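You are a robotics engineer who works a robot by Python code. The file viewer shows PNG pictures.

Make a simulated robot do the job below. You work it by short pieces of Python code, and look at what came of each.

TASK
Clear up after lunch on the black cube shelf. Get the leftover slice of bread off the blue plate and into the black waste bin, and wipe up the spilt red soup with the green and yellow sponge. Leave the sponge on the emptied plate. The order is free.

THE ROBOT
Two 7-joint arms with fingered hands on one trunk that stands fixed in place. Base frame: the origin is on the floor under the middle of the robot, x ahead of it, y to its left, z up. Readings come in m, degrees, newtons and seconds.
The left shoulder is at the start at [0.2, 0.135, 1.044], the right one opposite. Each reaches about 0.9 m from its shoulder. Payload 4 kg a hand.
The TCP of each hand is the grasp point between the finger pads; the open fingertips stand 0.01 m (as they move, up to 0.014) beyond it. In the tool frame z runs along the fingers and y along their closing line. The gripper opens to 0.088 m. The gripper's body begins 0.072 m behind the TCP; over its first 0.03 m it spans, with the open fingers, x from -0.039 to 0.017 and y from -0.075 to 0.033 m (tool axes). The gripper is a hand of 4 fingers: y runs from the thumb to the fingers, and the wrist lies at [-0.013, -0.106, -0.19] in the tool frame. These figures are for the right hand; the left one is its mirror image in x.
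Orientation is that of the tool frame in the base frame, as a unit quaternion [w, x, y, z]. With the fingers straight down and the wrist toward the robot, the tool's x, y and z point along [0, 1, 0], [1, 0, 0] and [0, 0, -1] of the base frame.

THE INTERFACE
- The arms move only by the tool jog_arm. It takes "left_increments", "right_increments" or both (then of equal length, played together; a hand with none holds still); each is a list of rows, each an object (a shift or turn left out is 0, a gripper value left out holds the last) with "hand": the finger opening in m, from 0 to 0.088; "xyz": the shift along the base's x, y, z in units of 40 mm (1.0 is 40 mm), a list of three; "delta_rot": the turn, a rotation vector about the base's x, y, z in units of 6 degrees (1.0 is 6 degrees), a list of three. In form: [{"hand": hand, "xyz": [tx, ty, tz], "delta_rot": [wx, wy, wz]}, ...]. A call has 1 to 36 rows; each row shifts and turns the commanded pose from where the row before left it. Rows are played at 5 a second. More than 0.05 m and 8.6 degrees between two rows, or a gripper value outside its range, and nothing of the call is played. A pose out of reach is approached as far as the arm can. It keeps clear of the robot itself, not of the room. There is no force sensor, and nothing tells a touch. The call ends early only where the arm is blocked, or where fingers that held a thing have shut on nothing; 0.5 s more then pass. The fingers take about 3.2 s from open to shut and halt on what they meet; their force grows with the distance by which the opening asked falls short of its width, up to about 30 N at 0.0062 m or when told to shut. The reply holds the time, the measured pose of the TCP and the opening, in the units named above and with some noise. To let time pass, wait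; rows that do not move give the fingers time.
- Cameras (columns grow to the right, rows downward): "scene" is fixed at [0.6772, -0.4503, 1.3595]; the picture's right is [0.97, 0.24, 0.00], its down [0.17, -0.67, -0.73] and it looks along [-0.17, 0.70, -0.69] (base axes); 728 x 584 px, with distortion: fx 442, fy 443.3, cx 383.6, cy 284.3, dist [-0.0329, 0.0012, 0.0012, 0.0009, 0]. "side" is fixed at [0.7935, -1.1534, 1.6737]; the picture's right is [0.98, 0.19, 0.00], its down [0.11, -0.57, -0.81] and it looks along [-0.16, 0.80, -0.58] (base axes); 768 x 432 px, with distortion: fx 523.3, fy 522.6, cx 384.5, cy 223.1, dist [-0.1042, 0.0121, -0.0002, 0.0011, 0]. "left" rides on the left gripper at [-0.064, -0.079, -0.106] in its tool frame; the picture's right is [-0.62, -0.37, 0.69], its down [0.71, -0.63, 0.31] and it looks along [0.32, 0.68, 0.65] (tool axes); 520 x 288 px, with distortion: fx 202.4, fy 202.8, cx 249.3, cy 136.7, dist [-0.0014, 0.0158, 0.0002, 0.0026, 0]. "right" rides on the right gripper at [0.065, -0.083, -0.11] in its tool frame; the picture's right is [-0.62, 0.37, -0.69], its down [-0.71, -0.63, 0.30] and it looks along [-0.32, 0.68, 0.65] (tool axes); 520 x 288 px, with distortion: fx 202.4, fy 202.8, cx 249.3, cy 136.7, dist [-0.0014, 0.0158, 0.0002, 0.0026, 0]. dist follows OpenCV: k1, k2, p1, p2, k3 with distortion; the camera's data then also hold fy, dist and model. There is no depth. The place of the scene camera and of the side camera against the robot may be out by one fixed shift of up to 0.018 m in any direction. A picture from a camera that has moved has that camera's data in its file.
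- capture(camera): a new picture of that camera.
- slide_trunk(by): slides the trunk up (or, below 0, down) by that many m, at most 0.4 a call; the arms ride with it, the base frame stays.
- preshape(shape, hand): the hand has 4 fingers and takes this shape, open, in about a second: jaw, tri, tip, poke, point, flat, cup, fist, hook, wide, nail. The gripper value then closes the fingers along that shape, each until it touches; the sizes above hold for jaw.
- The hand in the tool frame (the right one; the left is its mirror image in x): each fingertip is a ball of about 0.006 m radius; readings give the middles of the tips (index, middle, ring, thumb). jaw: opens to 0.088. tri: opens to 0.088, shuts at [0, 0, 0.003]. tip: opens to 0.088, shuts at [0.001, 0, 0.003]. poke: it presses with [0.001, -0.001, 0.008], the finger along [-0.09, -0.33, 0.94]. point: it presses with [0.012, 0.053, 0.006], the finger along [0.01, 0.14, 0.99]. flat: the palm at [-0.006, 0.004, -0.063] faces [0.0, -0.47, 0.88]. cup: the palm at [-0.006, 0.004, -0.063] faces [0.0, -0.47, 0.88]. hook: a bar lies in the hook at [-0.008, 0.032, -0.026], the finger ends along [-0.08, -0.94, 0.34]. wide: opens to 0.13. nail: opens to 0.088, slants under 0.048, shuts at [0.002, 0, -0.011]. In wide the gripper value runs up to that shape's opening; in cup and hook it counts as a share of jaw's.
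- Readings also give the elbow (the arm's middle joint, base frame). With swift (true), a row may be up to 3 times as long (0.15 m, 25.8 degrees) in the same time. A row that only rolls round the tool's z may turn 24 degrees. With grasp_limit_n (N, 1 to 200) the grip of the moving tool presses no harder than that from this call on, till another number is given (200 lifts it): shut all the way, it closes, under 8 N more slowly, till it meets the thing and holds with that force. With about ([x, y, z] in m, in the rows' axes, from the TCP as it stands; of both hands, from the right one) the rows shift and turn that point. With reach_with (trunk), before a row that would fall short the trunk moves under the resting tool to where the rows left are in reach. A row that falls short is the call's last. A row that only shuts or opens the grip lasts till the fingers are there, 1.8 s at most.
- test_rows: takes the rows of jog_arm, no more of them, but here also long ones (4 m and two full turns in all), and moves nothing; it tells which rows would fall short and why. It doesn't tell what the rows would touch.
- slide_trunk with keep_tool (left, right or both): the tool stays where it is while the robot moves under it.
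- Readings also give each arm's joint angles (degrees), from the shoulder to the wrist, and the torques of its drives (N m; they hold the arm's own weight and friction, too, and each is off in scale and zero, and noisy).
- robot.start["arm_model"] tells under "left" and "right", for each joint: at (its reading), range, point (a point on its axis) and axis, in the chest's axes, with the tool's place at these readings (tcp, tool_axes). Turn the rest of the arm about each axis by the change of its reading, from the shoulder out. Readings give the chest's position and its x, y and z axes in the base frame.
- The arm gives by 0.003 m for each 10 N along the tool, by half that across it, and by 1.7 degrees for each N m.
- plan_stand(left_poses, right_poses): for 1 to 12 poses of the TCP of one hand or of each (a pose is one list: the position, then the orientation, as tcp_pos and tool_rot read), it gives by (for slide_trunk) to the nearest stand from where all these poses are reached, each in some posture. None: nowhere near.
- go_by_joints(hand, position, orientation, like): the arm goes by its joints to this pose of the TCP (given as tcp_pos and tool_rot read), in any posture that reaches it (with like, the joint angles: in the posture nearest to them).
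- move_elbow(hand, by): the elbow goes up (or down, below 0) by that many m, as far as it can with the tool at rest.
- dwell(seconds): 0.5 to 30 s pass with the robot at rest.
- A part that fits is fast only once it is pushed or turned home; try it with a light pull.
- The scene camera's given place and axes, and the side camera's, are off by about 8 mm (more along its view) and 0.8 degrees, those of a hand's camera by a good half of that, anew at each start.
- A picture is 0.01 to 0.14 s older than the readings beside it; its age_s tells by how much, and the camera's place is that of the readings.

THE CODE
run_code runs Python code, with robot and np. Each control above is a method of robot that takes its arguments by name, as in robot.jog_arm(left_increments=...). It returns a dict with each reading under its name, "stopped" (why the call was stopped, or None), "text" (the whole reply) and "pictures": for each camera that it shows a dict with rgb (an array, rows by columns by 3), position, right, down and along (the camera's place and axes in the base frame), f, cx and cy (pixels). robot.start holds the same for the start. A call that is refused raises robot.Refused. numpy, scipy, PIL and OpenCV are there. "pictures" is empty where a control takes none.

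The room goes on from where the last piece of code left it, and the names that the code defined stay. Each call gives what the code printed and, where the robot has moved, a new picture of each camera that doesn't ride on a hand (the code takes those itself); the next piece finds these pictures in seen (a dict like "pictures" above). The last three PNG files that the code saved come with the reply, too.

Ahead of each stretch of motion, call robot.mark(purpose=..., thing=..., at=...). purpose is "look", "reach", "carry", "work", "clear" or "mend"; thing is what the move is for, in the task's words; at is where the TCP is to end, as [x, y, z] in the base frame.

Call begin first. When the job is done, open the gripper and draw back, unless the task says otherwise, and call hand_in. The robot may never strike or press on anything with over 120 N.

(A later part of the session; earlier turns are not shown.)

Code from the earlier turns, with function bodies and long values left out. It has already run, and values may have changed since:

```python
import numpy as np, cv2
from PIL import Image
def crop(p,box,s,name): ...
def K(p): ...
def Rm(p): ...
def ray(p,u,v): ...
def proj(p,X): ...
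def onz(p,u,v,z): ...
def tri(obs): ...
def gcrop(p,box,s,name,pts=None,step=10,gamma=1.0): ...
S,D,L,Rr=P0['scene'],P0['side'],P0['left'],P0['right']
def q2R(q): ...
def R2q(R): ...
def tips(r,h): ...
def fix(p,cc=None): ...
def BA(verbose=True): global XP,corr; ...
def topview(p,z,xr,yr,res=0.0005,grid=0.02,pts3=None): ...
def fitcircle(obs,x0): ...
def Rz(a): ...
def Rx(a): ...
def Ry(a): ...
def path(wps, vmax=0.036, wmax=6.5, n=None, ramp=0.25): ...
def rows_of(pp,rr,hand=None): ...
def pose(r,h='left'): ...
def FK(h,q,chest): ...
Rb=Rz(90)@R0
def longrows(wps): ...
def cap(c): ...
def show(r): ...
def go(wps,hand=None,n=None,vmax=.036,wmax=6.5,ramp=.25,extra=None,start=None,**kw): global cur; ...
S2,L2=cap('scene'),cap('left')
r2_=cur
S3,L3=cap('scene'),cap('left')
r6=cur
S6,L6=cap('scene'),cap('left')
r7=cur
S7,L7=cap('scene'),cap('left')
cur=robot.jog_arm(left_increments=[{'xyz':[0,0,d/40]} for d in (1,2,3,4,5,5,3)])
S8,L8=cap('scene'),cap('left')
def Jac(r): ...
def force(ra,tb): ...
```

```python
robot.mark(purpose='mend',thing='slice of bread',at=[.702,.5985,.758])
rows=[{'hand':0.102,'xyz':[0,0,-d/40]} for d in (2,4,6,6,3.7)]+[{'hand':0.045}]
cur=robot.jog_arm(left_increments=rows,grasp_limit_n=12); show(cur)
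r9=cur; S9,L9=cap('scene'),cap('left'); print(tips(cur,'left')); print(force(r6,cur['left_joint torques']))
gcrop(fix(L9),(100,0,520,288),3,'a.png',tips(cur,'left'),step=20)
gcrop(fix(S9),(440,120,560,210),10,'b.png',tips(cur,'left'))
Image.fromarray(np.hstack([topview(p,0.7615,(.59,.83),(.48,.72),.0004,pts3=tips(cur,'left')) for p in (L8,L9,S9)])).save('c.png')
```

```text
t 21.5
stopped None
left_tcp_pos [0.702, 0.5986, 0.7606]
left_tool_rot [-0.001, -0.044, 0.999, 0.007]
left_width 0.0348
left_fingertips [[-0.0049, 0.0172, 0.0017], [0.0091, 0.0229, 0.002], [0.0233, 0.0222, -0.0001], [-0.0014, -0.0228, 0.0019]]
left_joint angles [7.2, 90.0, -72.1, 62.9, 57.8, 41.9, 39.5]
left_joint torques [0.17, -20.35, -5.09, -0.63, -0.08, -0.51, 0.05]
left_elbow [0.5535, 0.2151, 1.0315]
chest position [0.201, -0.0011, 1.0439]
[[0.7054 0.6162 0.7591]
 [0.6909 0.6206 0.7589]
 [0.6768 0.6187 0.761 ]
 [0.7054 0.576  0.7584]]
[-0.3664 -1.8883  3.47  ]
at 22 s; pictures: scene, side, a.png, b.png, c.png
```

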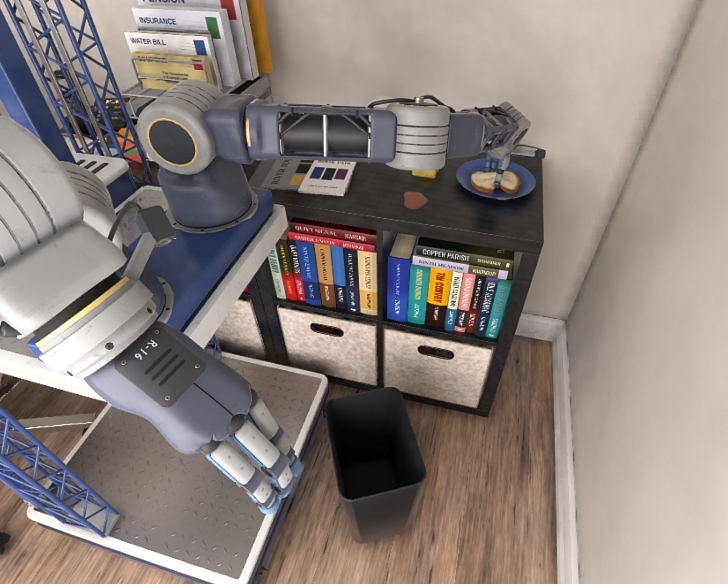

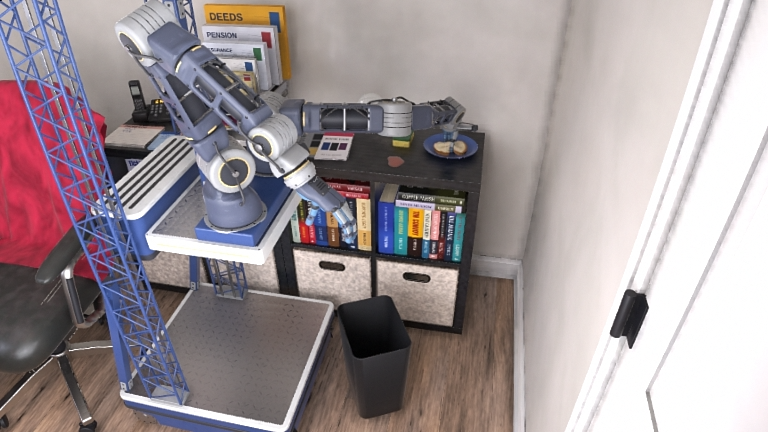

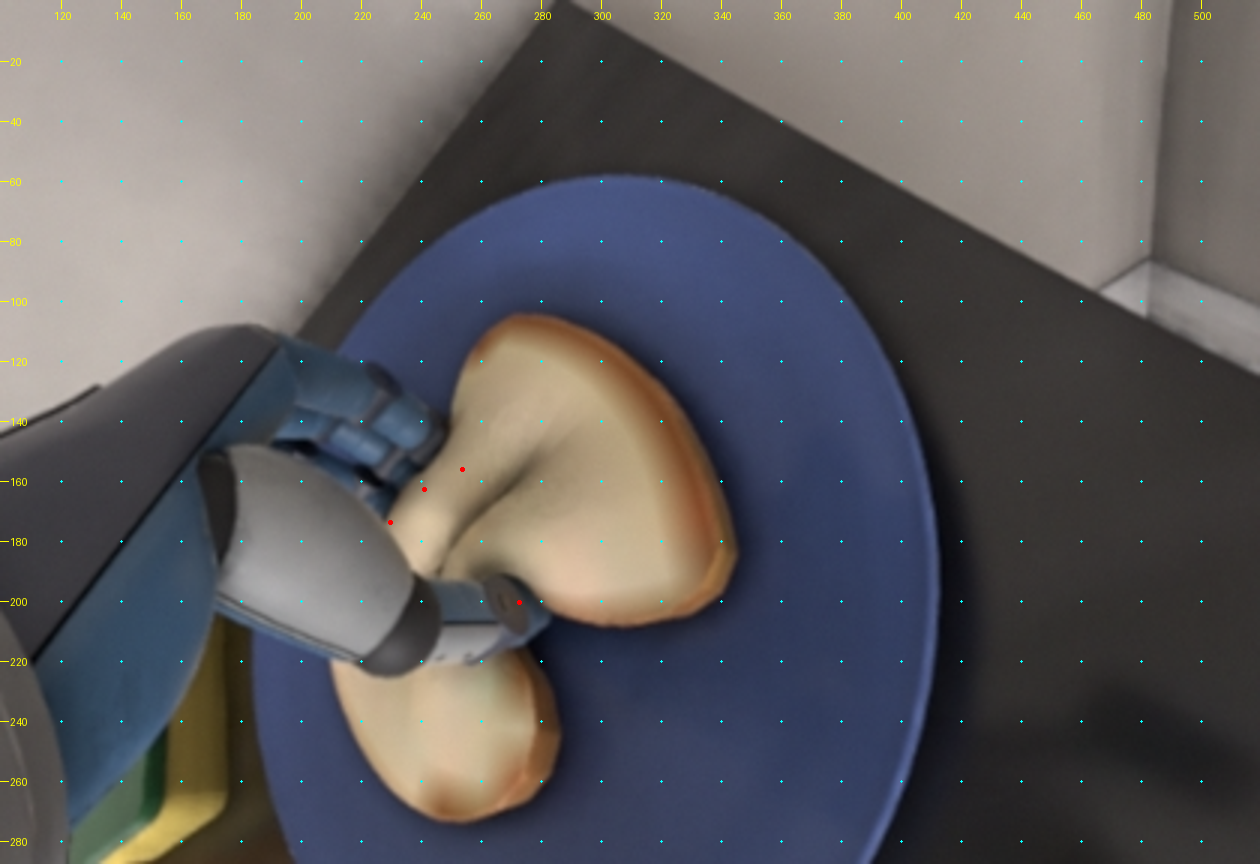

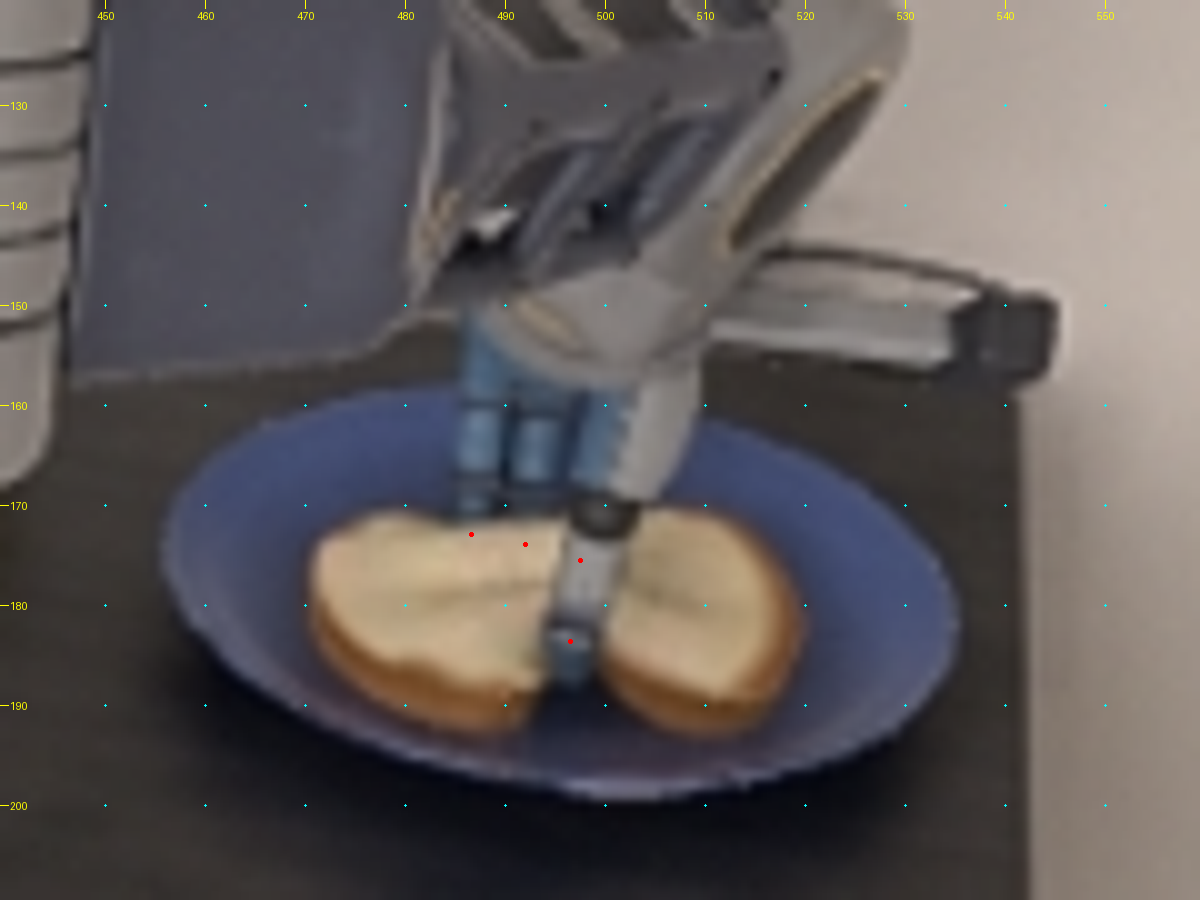

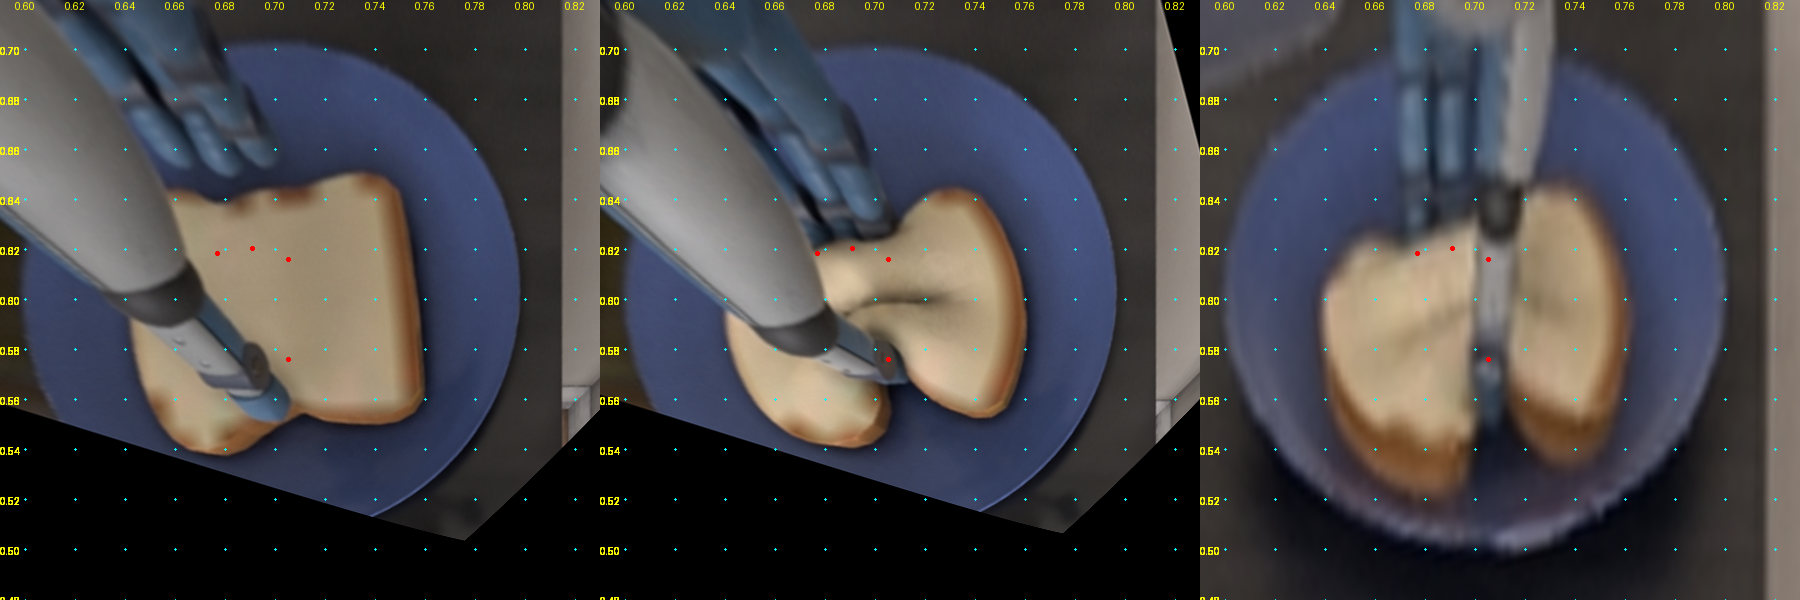

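```python
robot.mark(purpose='carry',thing='slice of bread',at=[.523,.041,.40])
cur=robot.jog_arm(left_increments=[{'xyz':[0,0,d/40]} for d in (2,3,5,5,3)]); show(cur)
r10=cur; S10,L10=cap('scene'),cap('left'); print(tips(cur,'left'))
gcrop(fix(L10),(100,0,520,288),3,'a.png',tips(cur,'left'),step=20)
gcrop(fix(S10),(440,120,560,210),10,'b.png',tips(cur,'left'))
```

```text
t 22.9
stopped None
left_tcp_pos [0.7006, 0.5999, 0.7765]
left_tool_rot [-0.002, -0.046, 0.999, 0.008]
left_width 0.0286
left_fingertips [[-0.005, 0.0138, 0.0032], [0.0088, 0.0181, 0.0031], [0.0233, 0.0108, 0.0001], [-0.0007, -0.025, 0.0017]]
left_joint angles [6.7, 88.3, -72.4, 64.1, 57.0, 42.4, 38.8]
left_joint torques [-0.34, -22.94, -6.06, -1.15, -0.24, -0.37, 0.02]
left_elbow [0.5552, 0.2123, 1.0407]
chest position [0.2011, -0.001, 1.0439]
[[0.7043 0.6142 0.7735]
 [0.6902 0.6172 0.7737]
 [0.6764 0.6085 0.7767]
 [0.7036 0.5751 0.7744]]
at 23 s; pictures: scene, side, a.png, b.png
```

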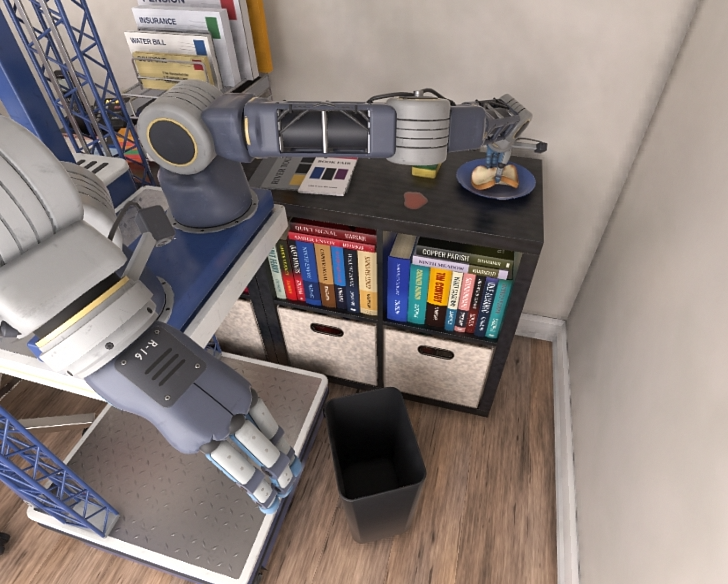

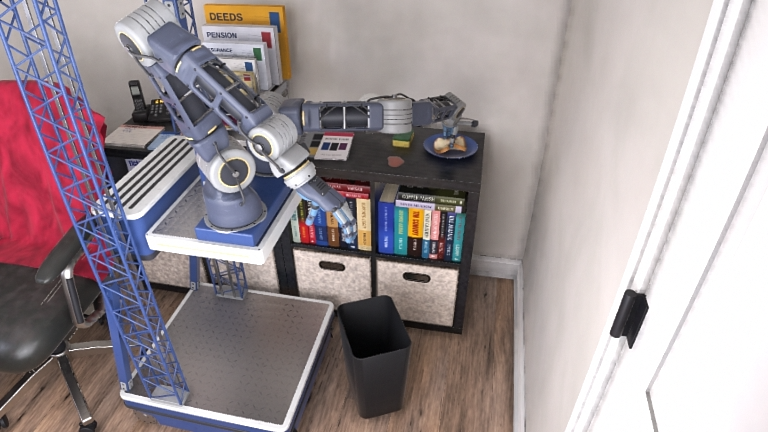

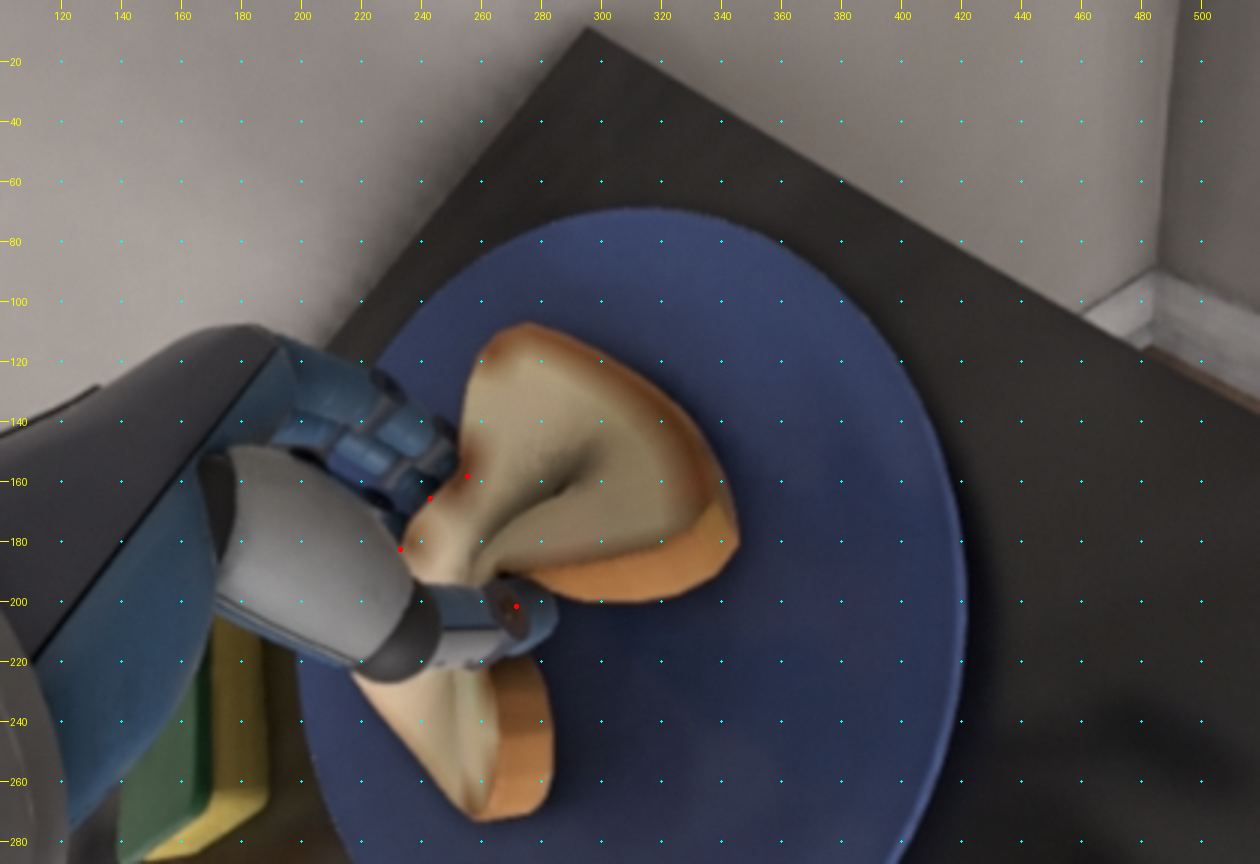

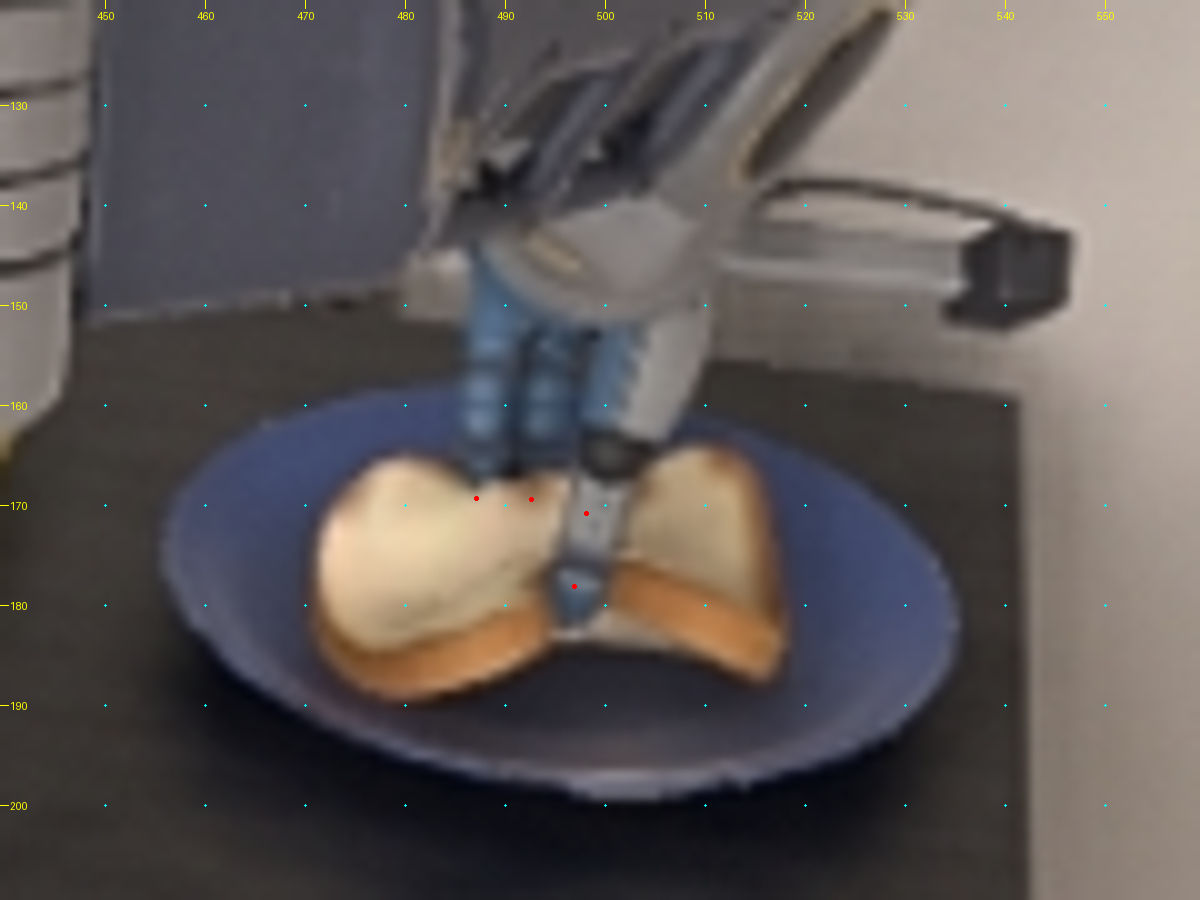

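```python
go([([.699,.592,.825],pose(cur)[1])],n=6)
r11=cur; S11,L11=cap('scene'),cap('left'); print(tips(cur,'left'))
gcrop(fix(L11),(100,0,520,288),3,'a.png',tips(cur,'left'),step=20)
gcrop(fix(S11),(440,120,560,210),10,'b.png',tips(cur,'left'))
```

```text
t 24.5
stopped None
left_tcp_pos [0.6996, 0.5899, 0.8257]
left_tool_rot [-0.002, -0.046, 0.999, 0.008]
left_width 0.0439
left_fingertips [[-0.0051, 0.0285, 0.0035], [0.0104, 0.0292, 0.003], [0.0232, 0.0287, 0.0002], [-0.0002, -0.0284, 0.0018]]
left_joint angles [4.5, 83.0, -73.2, 68.0, 54.9, 44.2, 36.4]
left_joint torques [-0.25, -22.34, -6.28, -1.94, -0.25, -0.36, 0.07]
left_elbow [0.5543, 0.199, 1.0771]
chest position [0.2011, -0.001, 1.0439]
[[0.702  0.6188 0.8226]
 [0.6865 0.6181 0.8232]
 [0.6739 0.6163 0.826 ]
 [0.7024 0.5617 0.8234]]
at 25 s; pictures: scene, side, a.png, b.png
```

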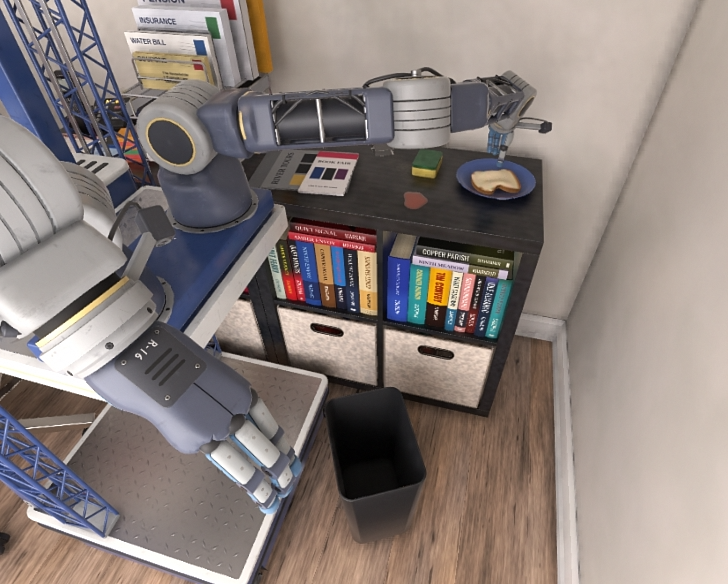

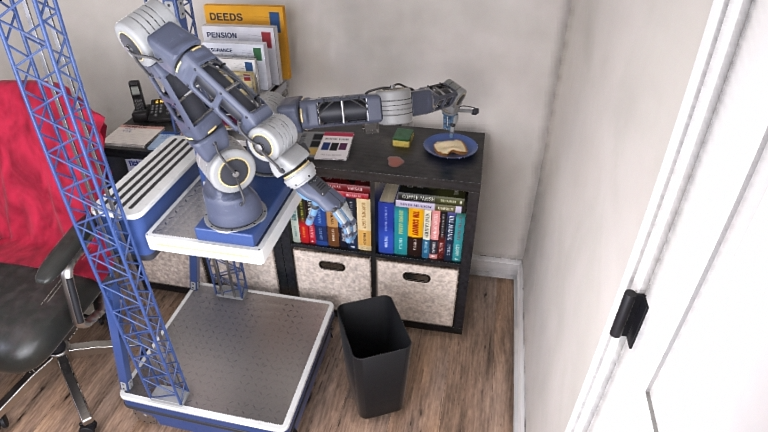

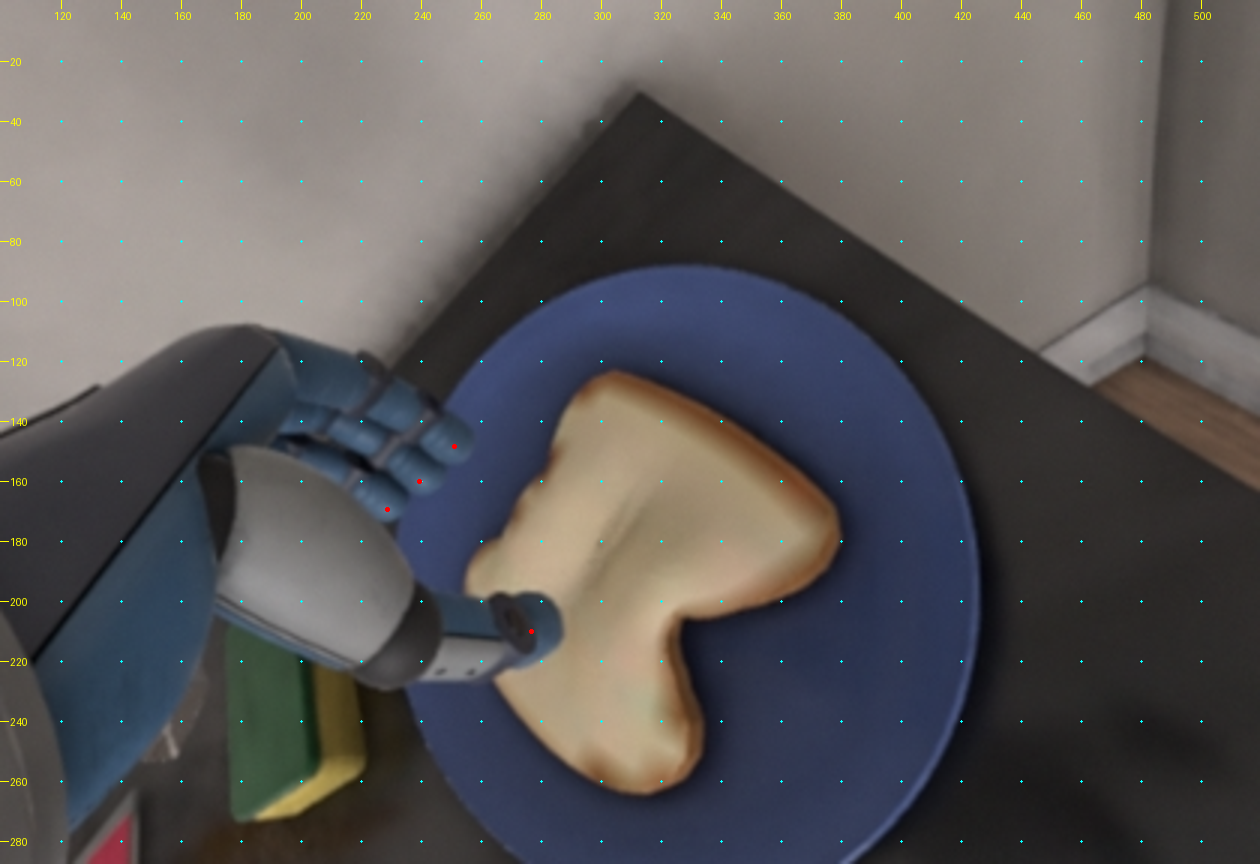

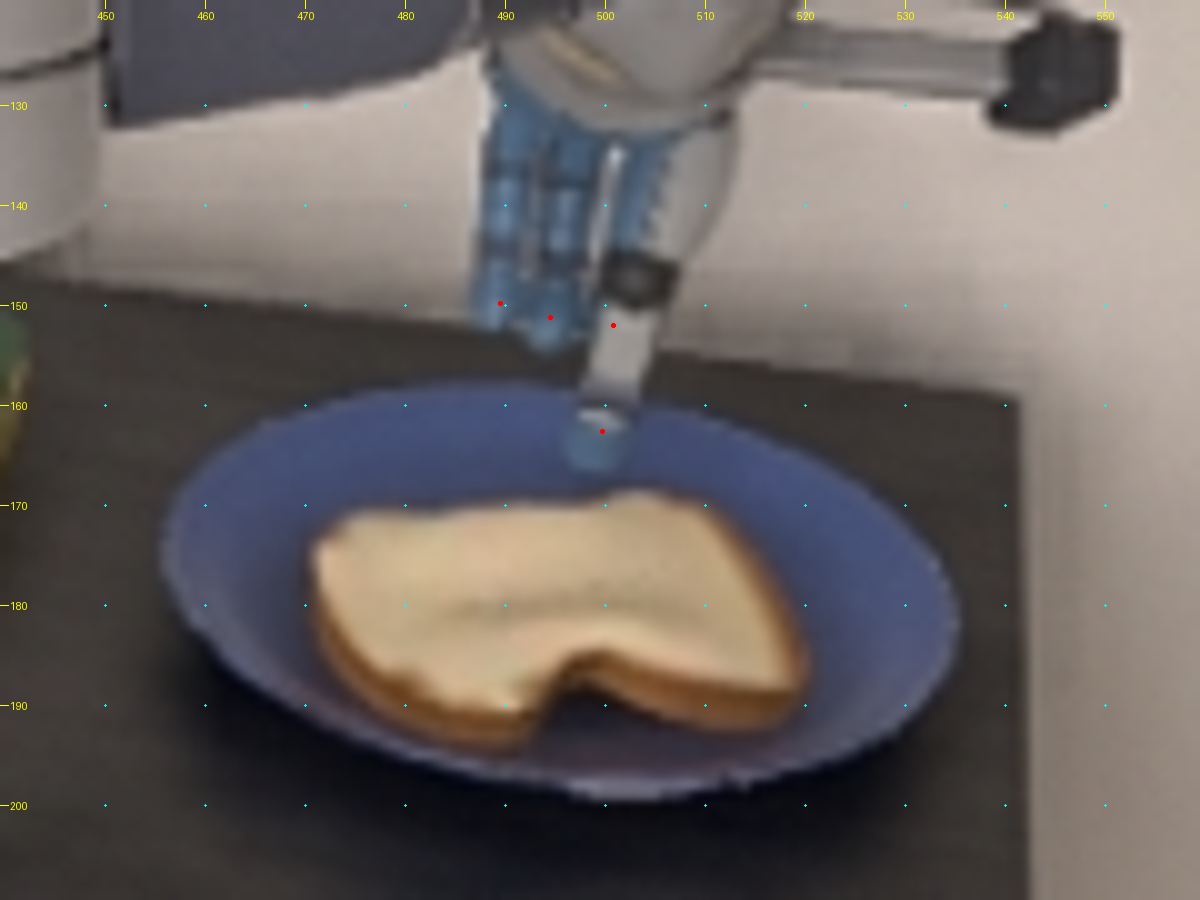

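```python
def avgcap(c,n=4):
    ps=[cap(c) for _ in range(n)]; p=dict(ps[-1]); p['rgb']=np.mean([q['rgb'] for q in ps],0).round().astype(np.uint8); p['position']=np.mean([q['position'] for q in ps],0); return p
S12,L12,D12=avgcap('scene'),avgcap('left'),avgcap('side')
gcrop(fix(L12),(240,110,400,280),7,'a.png',gamma=.7)
gcrop(fix(S12),(462,158,530,204),18,'b.png',step=5,gamma=.7)
Image.fromarray(np.hstack([topview(p,0.7615,(.59,.83),(.48,.72),.0004) for p in (L12,S12,D12)])).save('c.png')
```

```text
at 25 s; pictures: a.png, b.png, c.png
```

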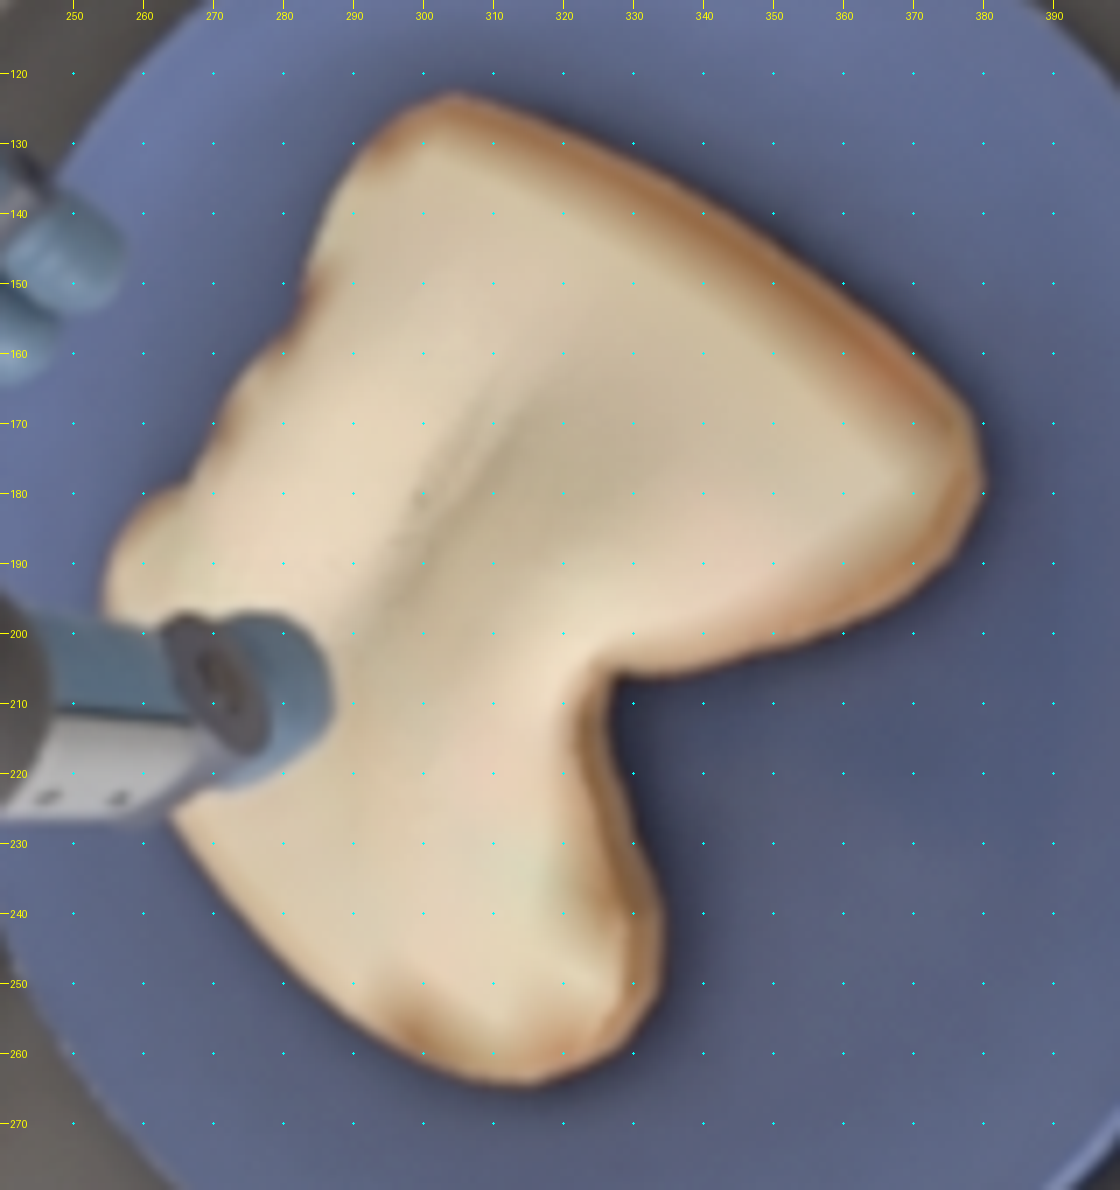

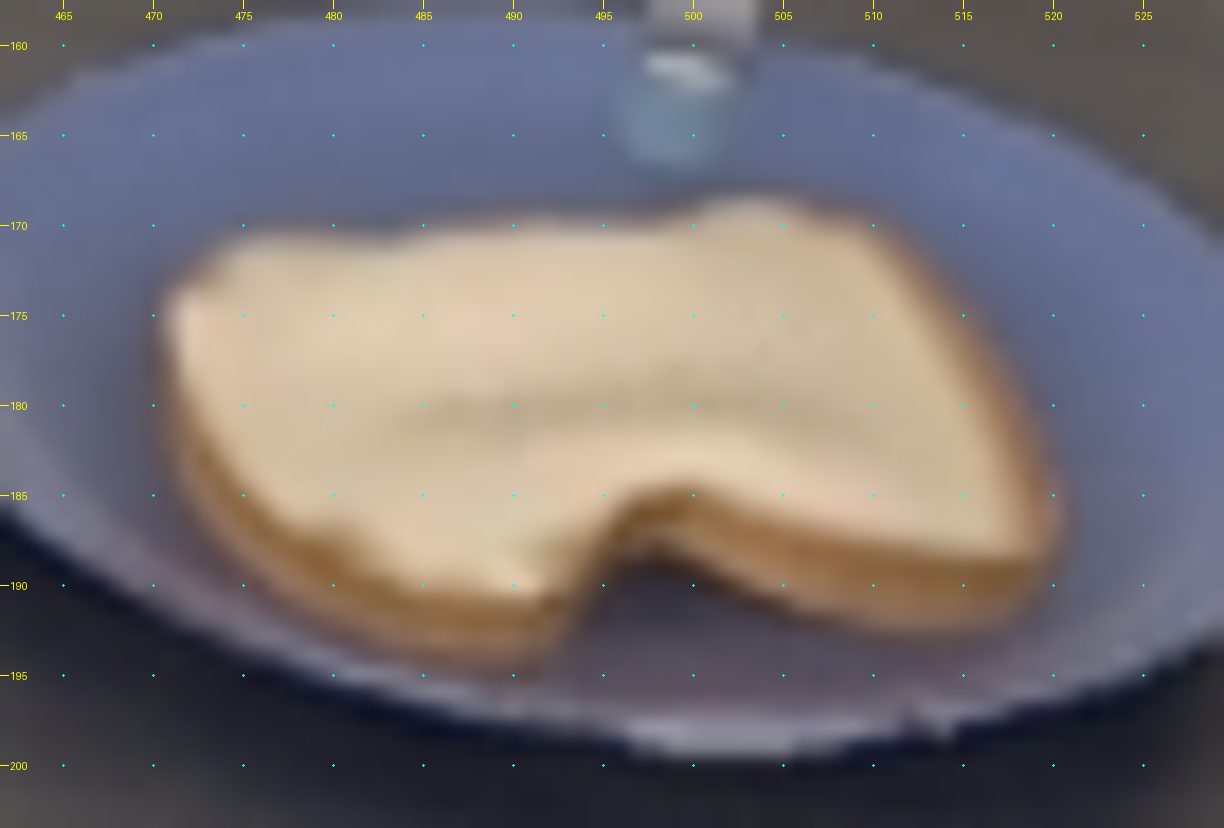

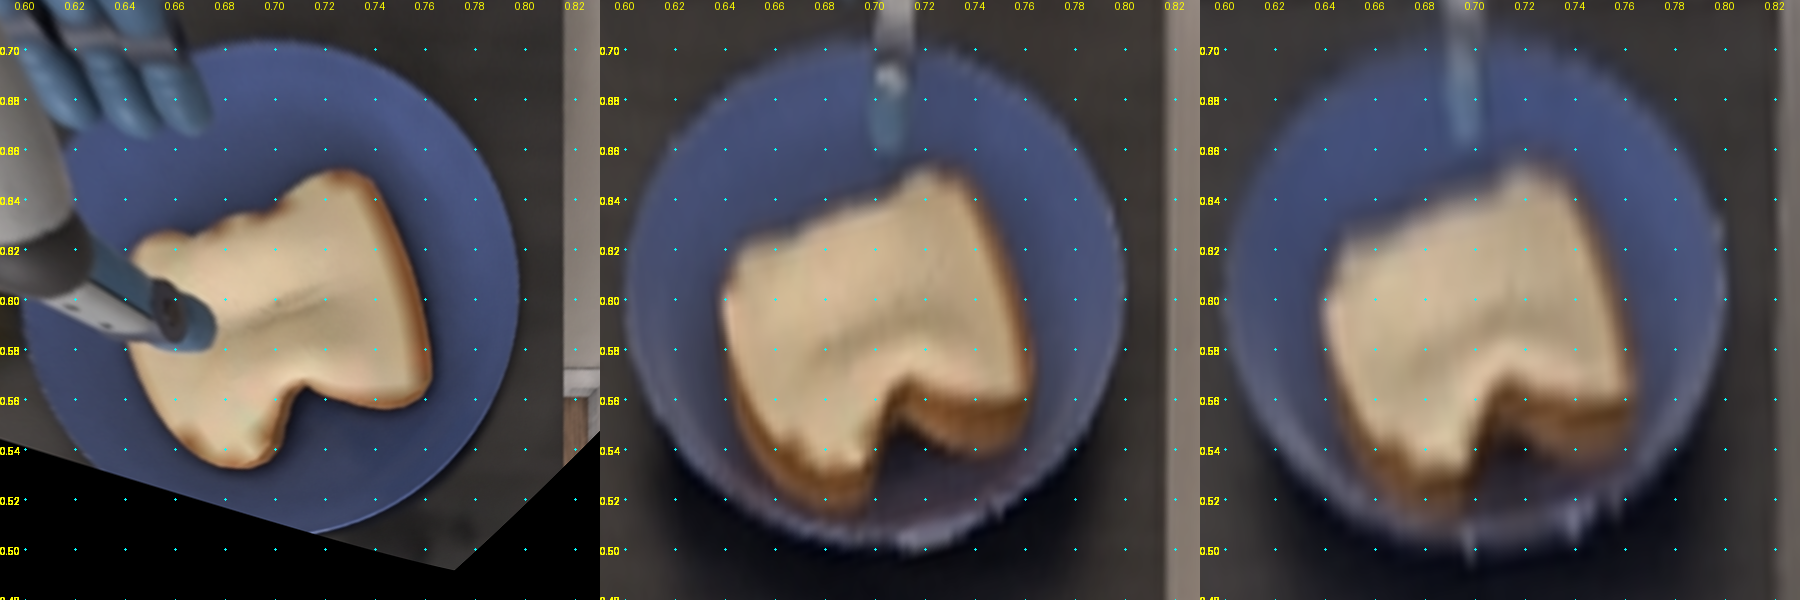

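```python
Rb3=Rz(13)@Rb
robot.mark(purpose='mend',thing='slice of bread',at=[.698,.621,.757])
go([([.698,.619,.785],Rb3),([.698,.621,.757],Rb3)],hand={0:0.051},n=8,start=(np.array([.6996,.5905,.8248]),pose(cur)[1]),ramp=.35)
r13=cur; S13,L13=cap('scene'),cap('left'); print(tips(cur,'left'))
gcrop(fix(L13),(100,0,520,288),3,'a.png',tips(cur,'left'),step=20)
gcrop(fix(S13),(440,120,560,210),10,'b.png',tips(cur,'left'))
Image.fromarray(np.hstack([topview(p,0.7615,(.59,.83),(.48,.72),.0004,pts3=tips(cur,'left')) for p in (L12,L13,S13)])).save('c.png')
```

```text
t 26.8
stopped None
left_tcp_pos [0.6994, 0.6209, 0.7609]
left_tool_rot [0.002, -0.112, 0.994, 0.0]
left_width 0.0508
left_fingertips [[-0.0048, 0.0311, 0.0041], [0.0092, 0.0311, 0.003], [0.0227, 0.0321, -0.0009], [0.0002, -0.0334, 0.0019]]
left_joint angles [12.4, 92.4, -75.8, 53.0, 54.7, 50.0, 51.2]
left_joint torques [-0.09, -19.33, -3.28, -0.6, 0.02, -0.08, -0.11]
left_elbow [0.5451, 0.2478, 1.0174]
chest position [0.2022, 0.0007, 1.0417]
[[0.6972 0.6523 0.7568]
 [0.6835 0.6492 0.7578]
 [0.6701 0.6471 0.7617]
 [0.7066 0.5883 0.759 ]]
at 27 s; pictures: scene, side, a.png, b.png, c.png
```

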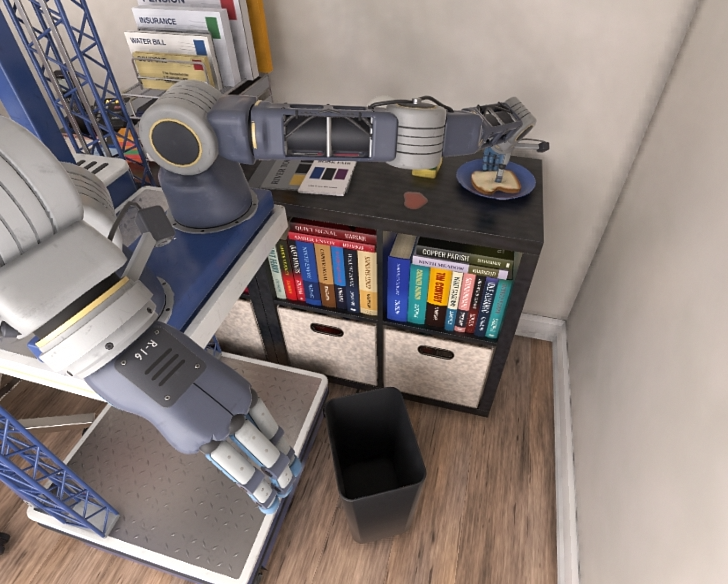

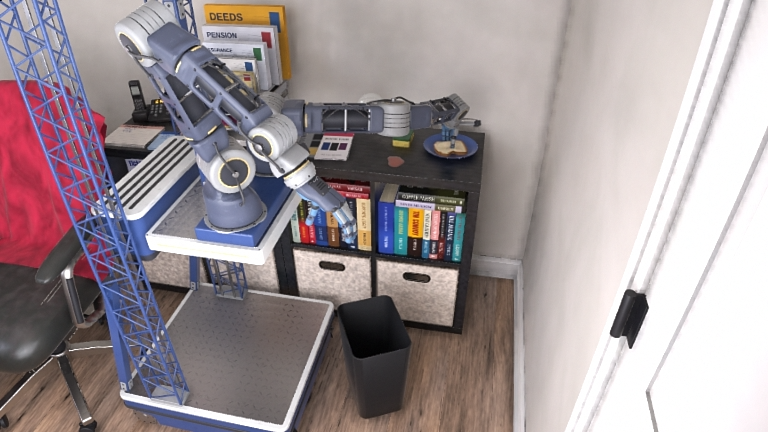

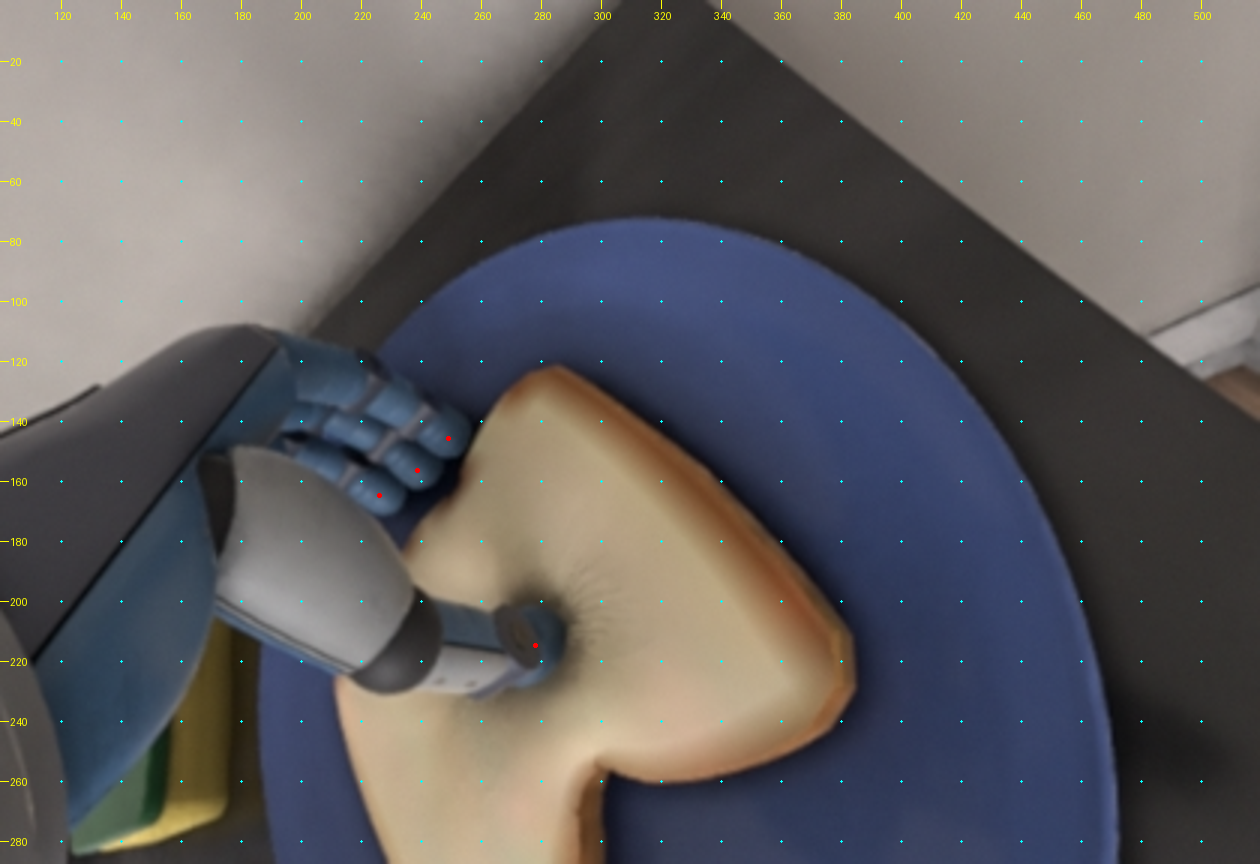

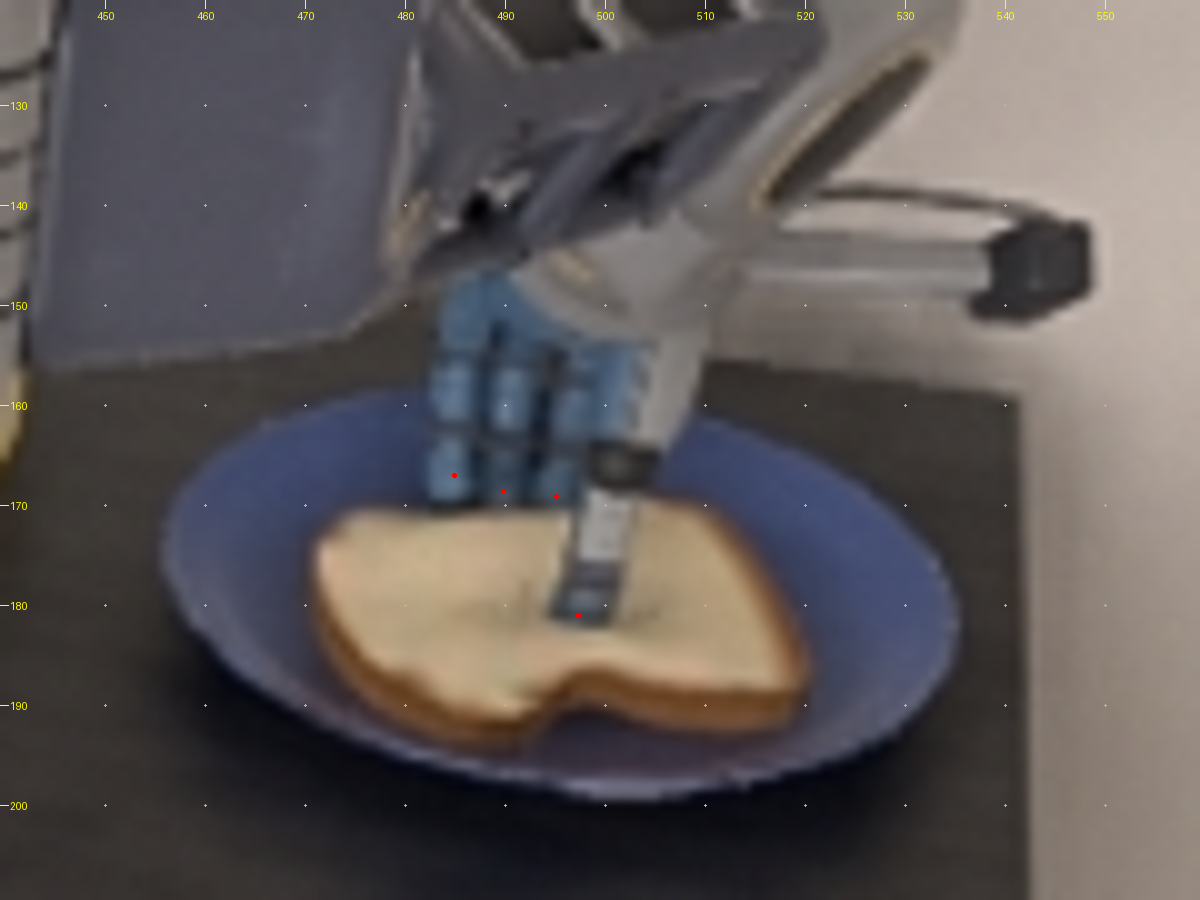

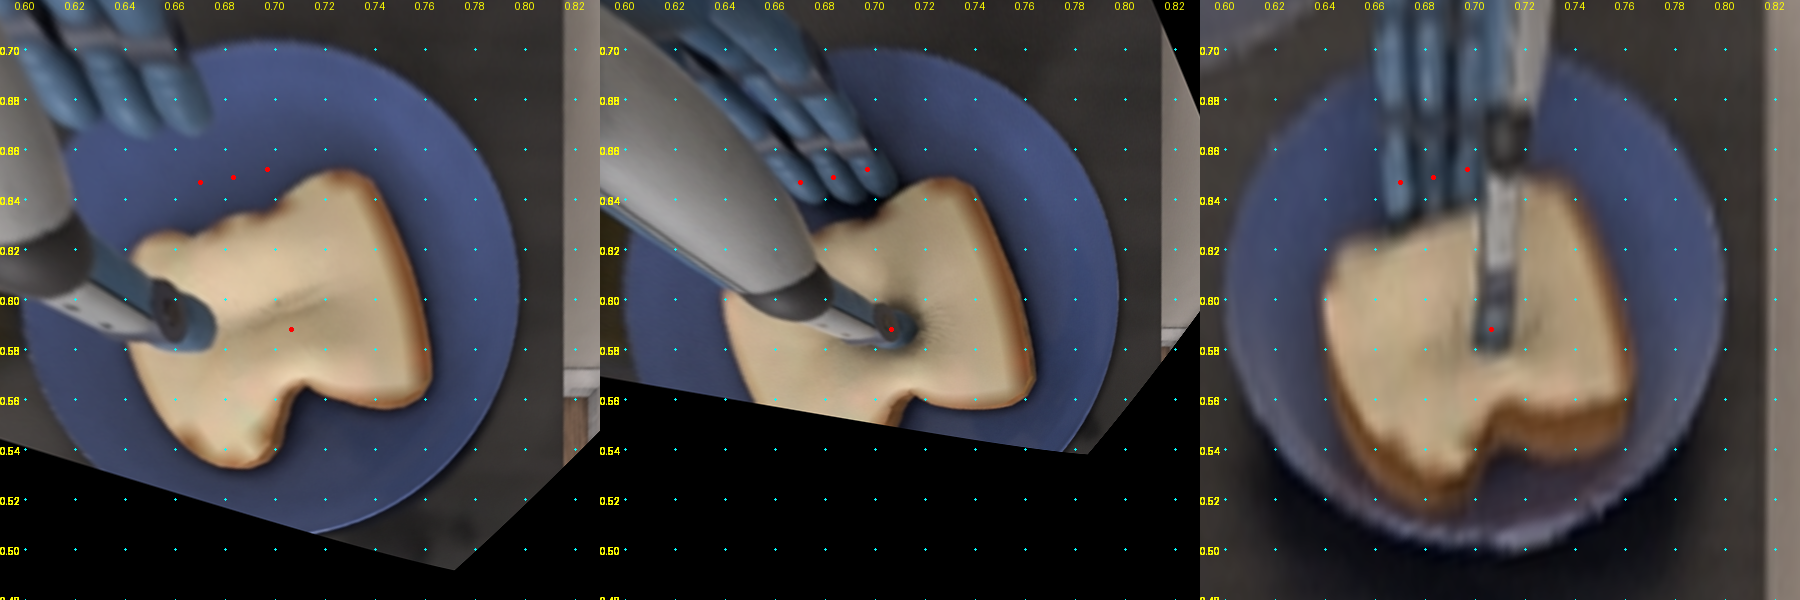

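```python
u=Rb3[:,1]; ax=Rz(13)[:,0]
rows=[{'hand':0.0,'xyz':((-u*.003+[0,0,-.0007])/.04).tolist(),'delta_rot':(ax*-1.5/6).tolist()}]+[{'xyz':(-u*.003/.04).tolist()} for _ in range(5)]+[{'hand':0.0}]
cur=robot.jog_arm(left_increments=rows,grasp_limit_n=15); show(cur)
r14=cur; S14,L14=cap('scene'),cap('left'); print(tips(cur,'left'))
gcrop(fix(L14),(100,0,520,288),3,'a.png',tips(cur,'left'),step=20)
gcrop(fix(S14),(440,120,560,210),10,'b.png',tips(cur,'left'))
```

```text
t 28.6
stopped None
left_tcp_pos [0.7049, 0.6052, 0.761]
left_tool_rot [0.004, -0.111, 0.994, -0.009]
left_width 0.0097
left_fingertips [[-0.0045, 0.0102, 0.0042], [0.0085, 0.0072, 0.0043], [0.023, 0.0064, 0.0009], [-0.0002, -0.0164, 0.0024]]
left_joint angles [10.2, 91.5, -74.6, 55.7, 55.0, 49.8, 50.6]
left_joint torques [-1.12, -18.63, -2.84, -0.73, 0.21, 0.37, -0.03]
left_elbow [0.5509, 0.2349, 1.0252]
chest position [0.2022, 0.0006, 1.0417]
[[0.7071 0.6161 0.7566]
 [0.6951 0.6103 0.7565]
 [0.6811 0.6064 0.7598]
 [0.7087 0.5892 0.7589]]
at 29 s; pictures: scene, side, a.png, b.png
```

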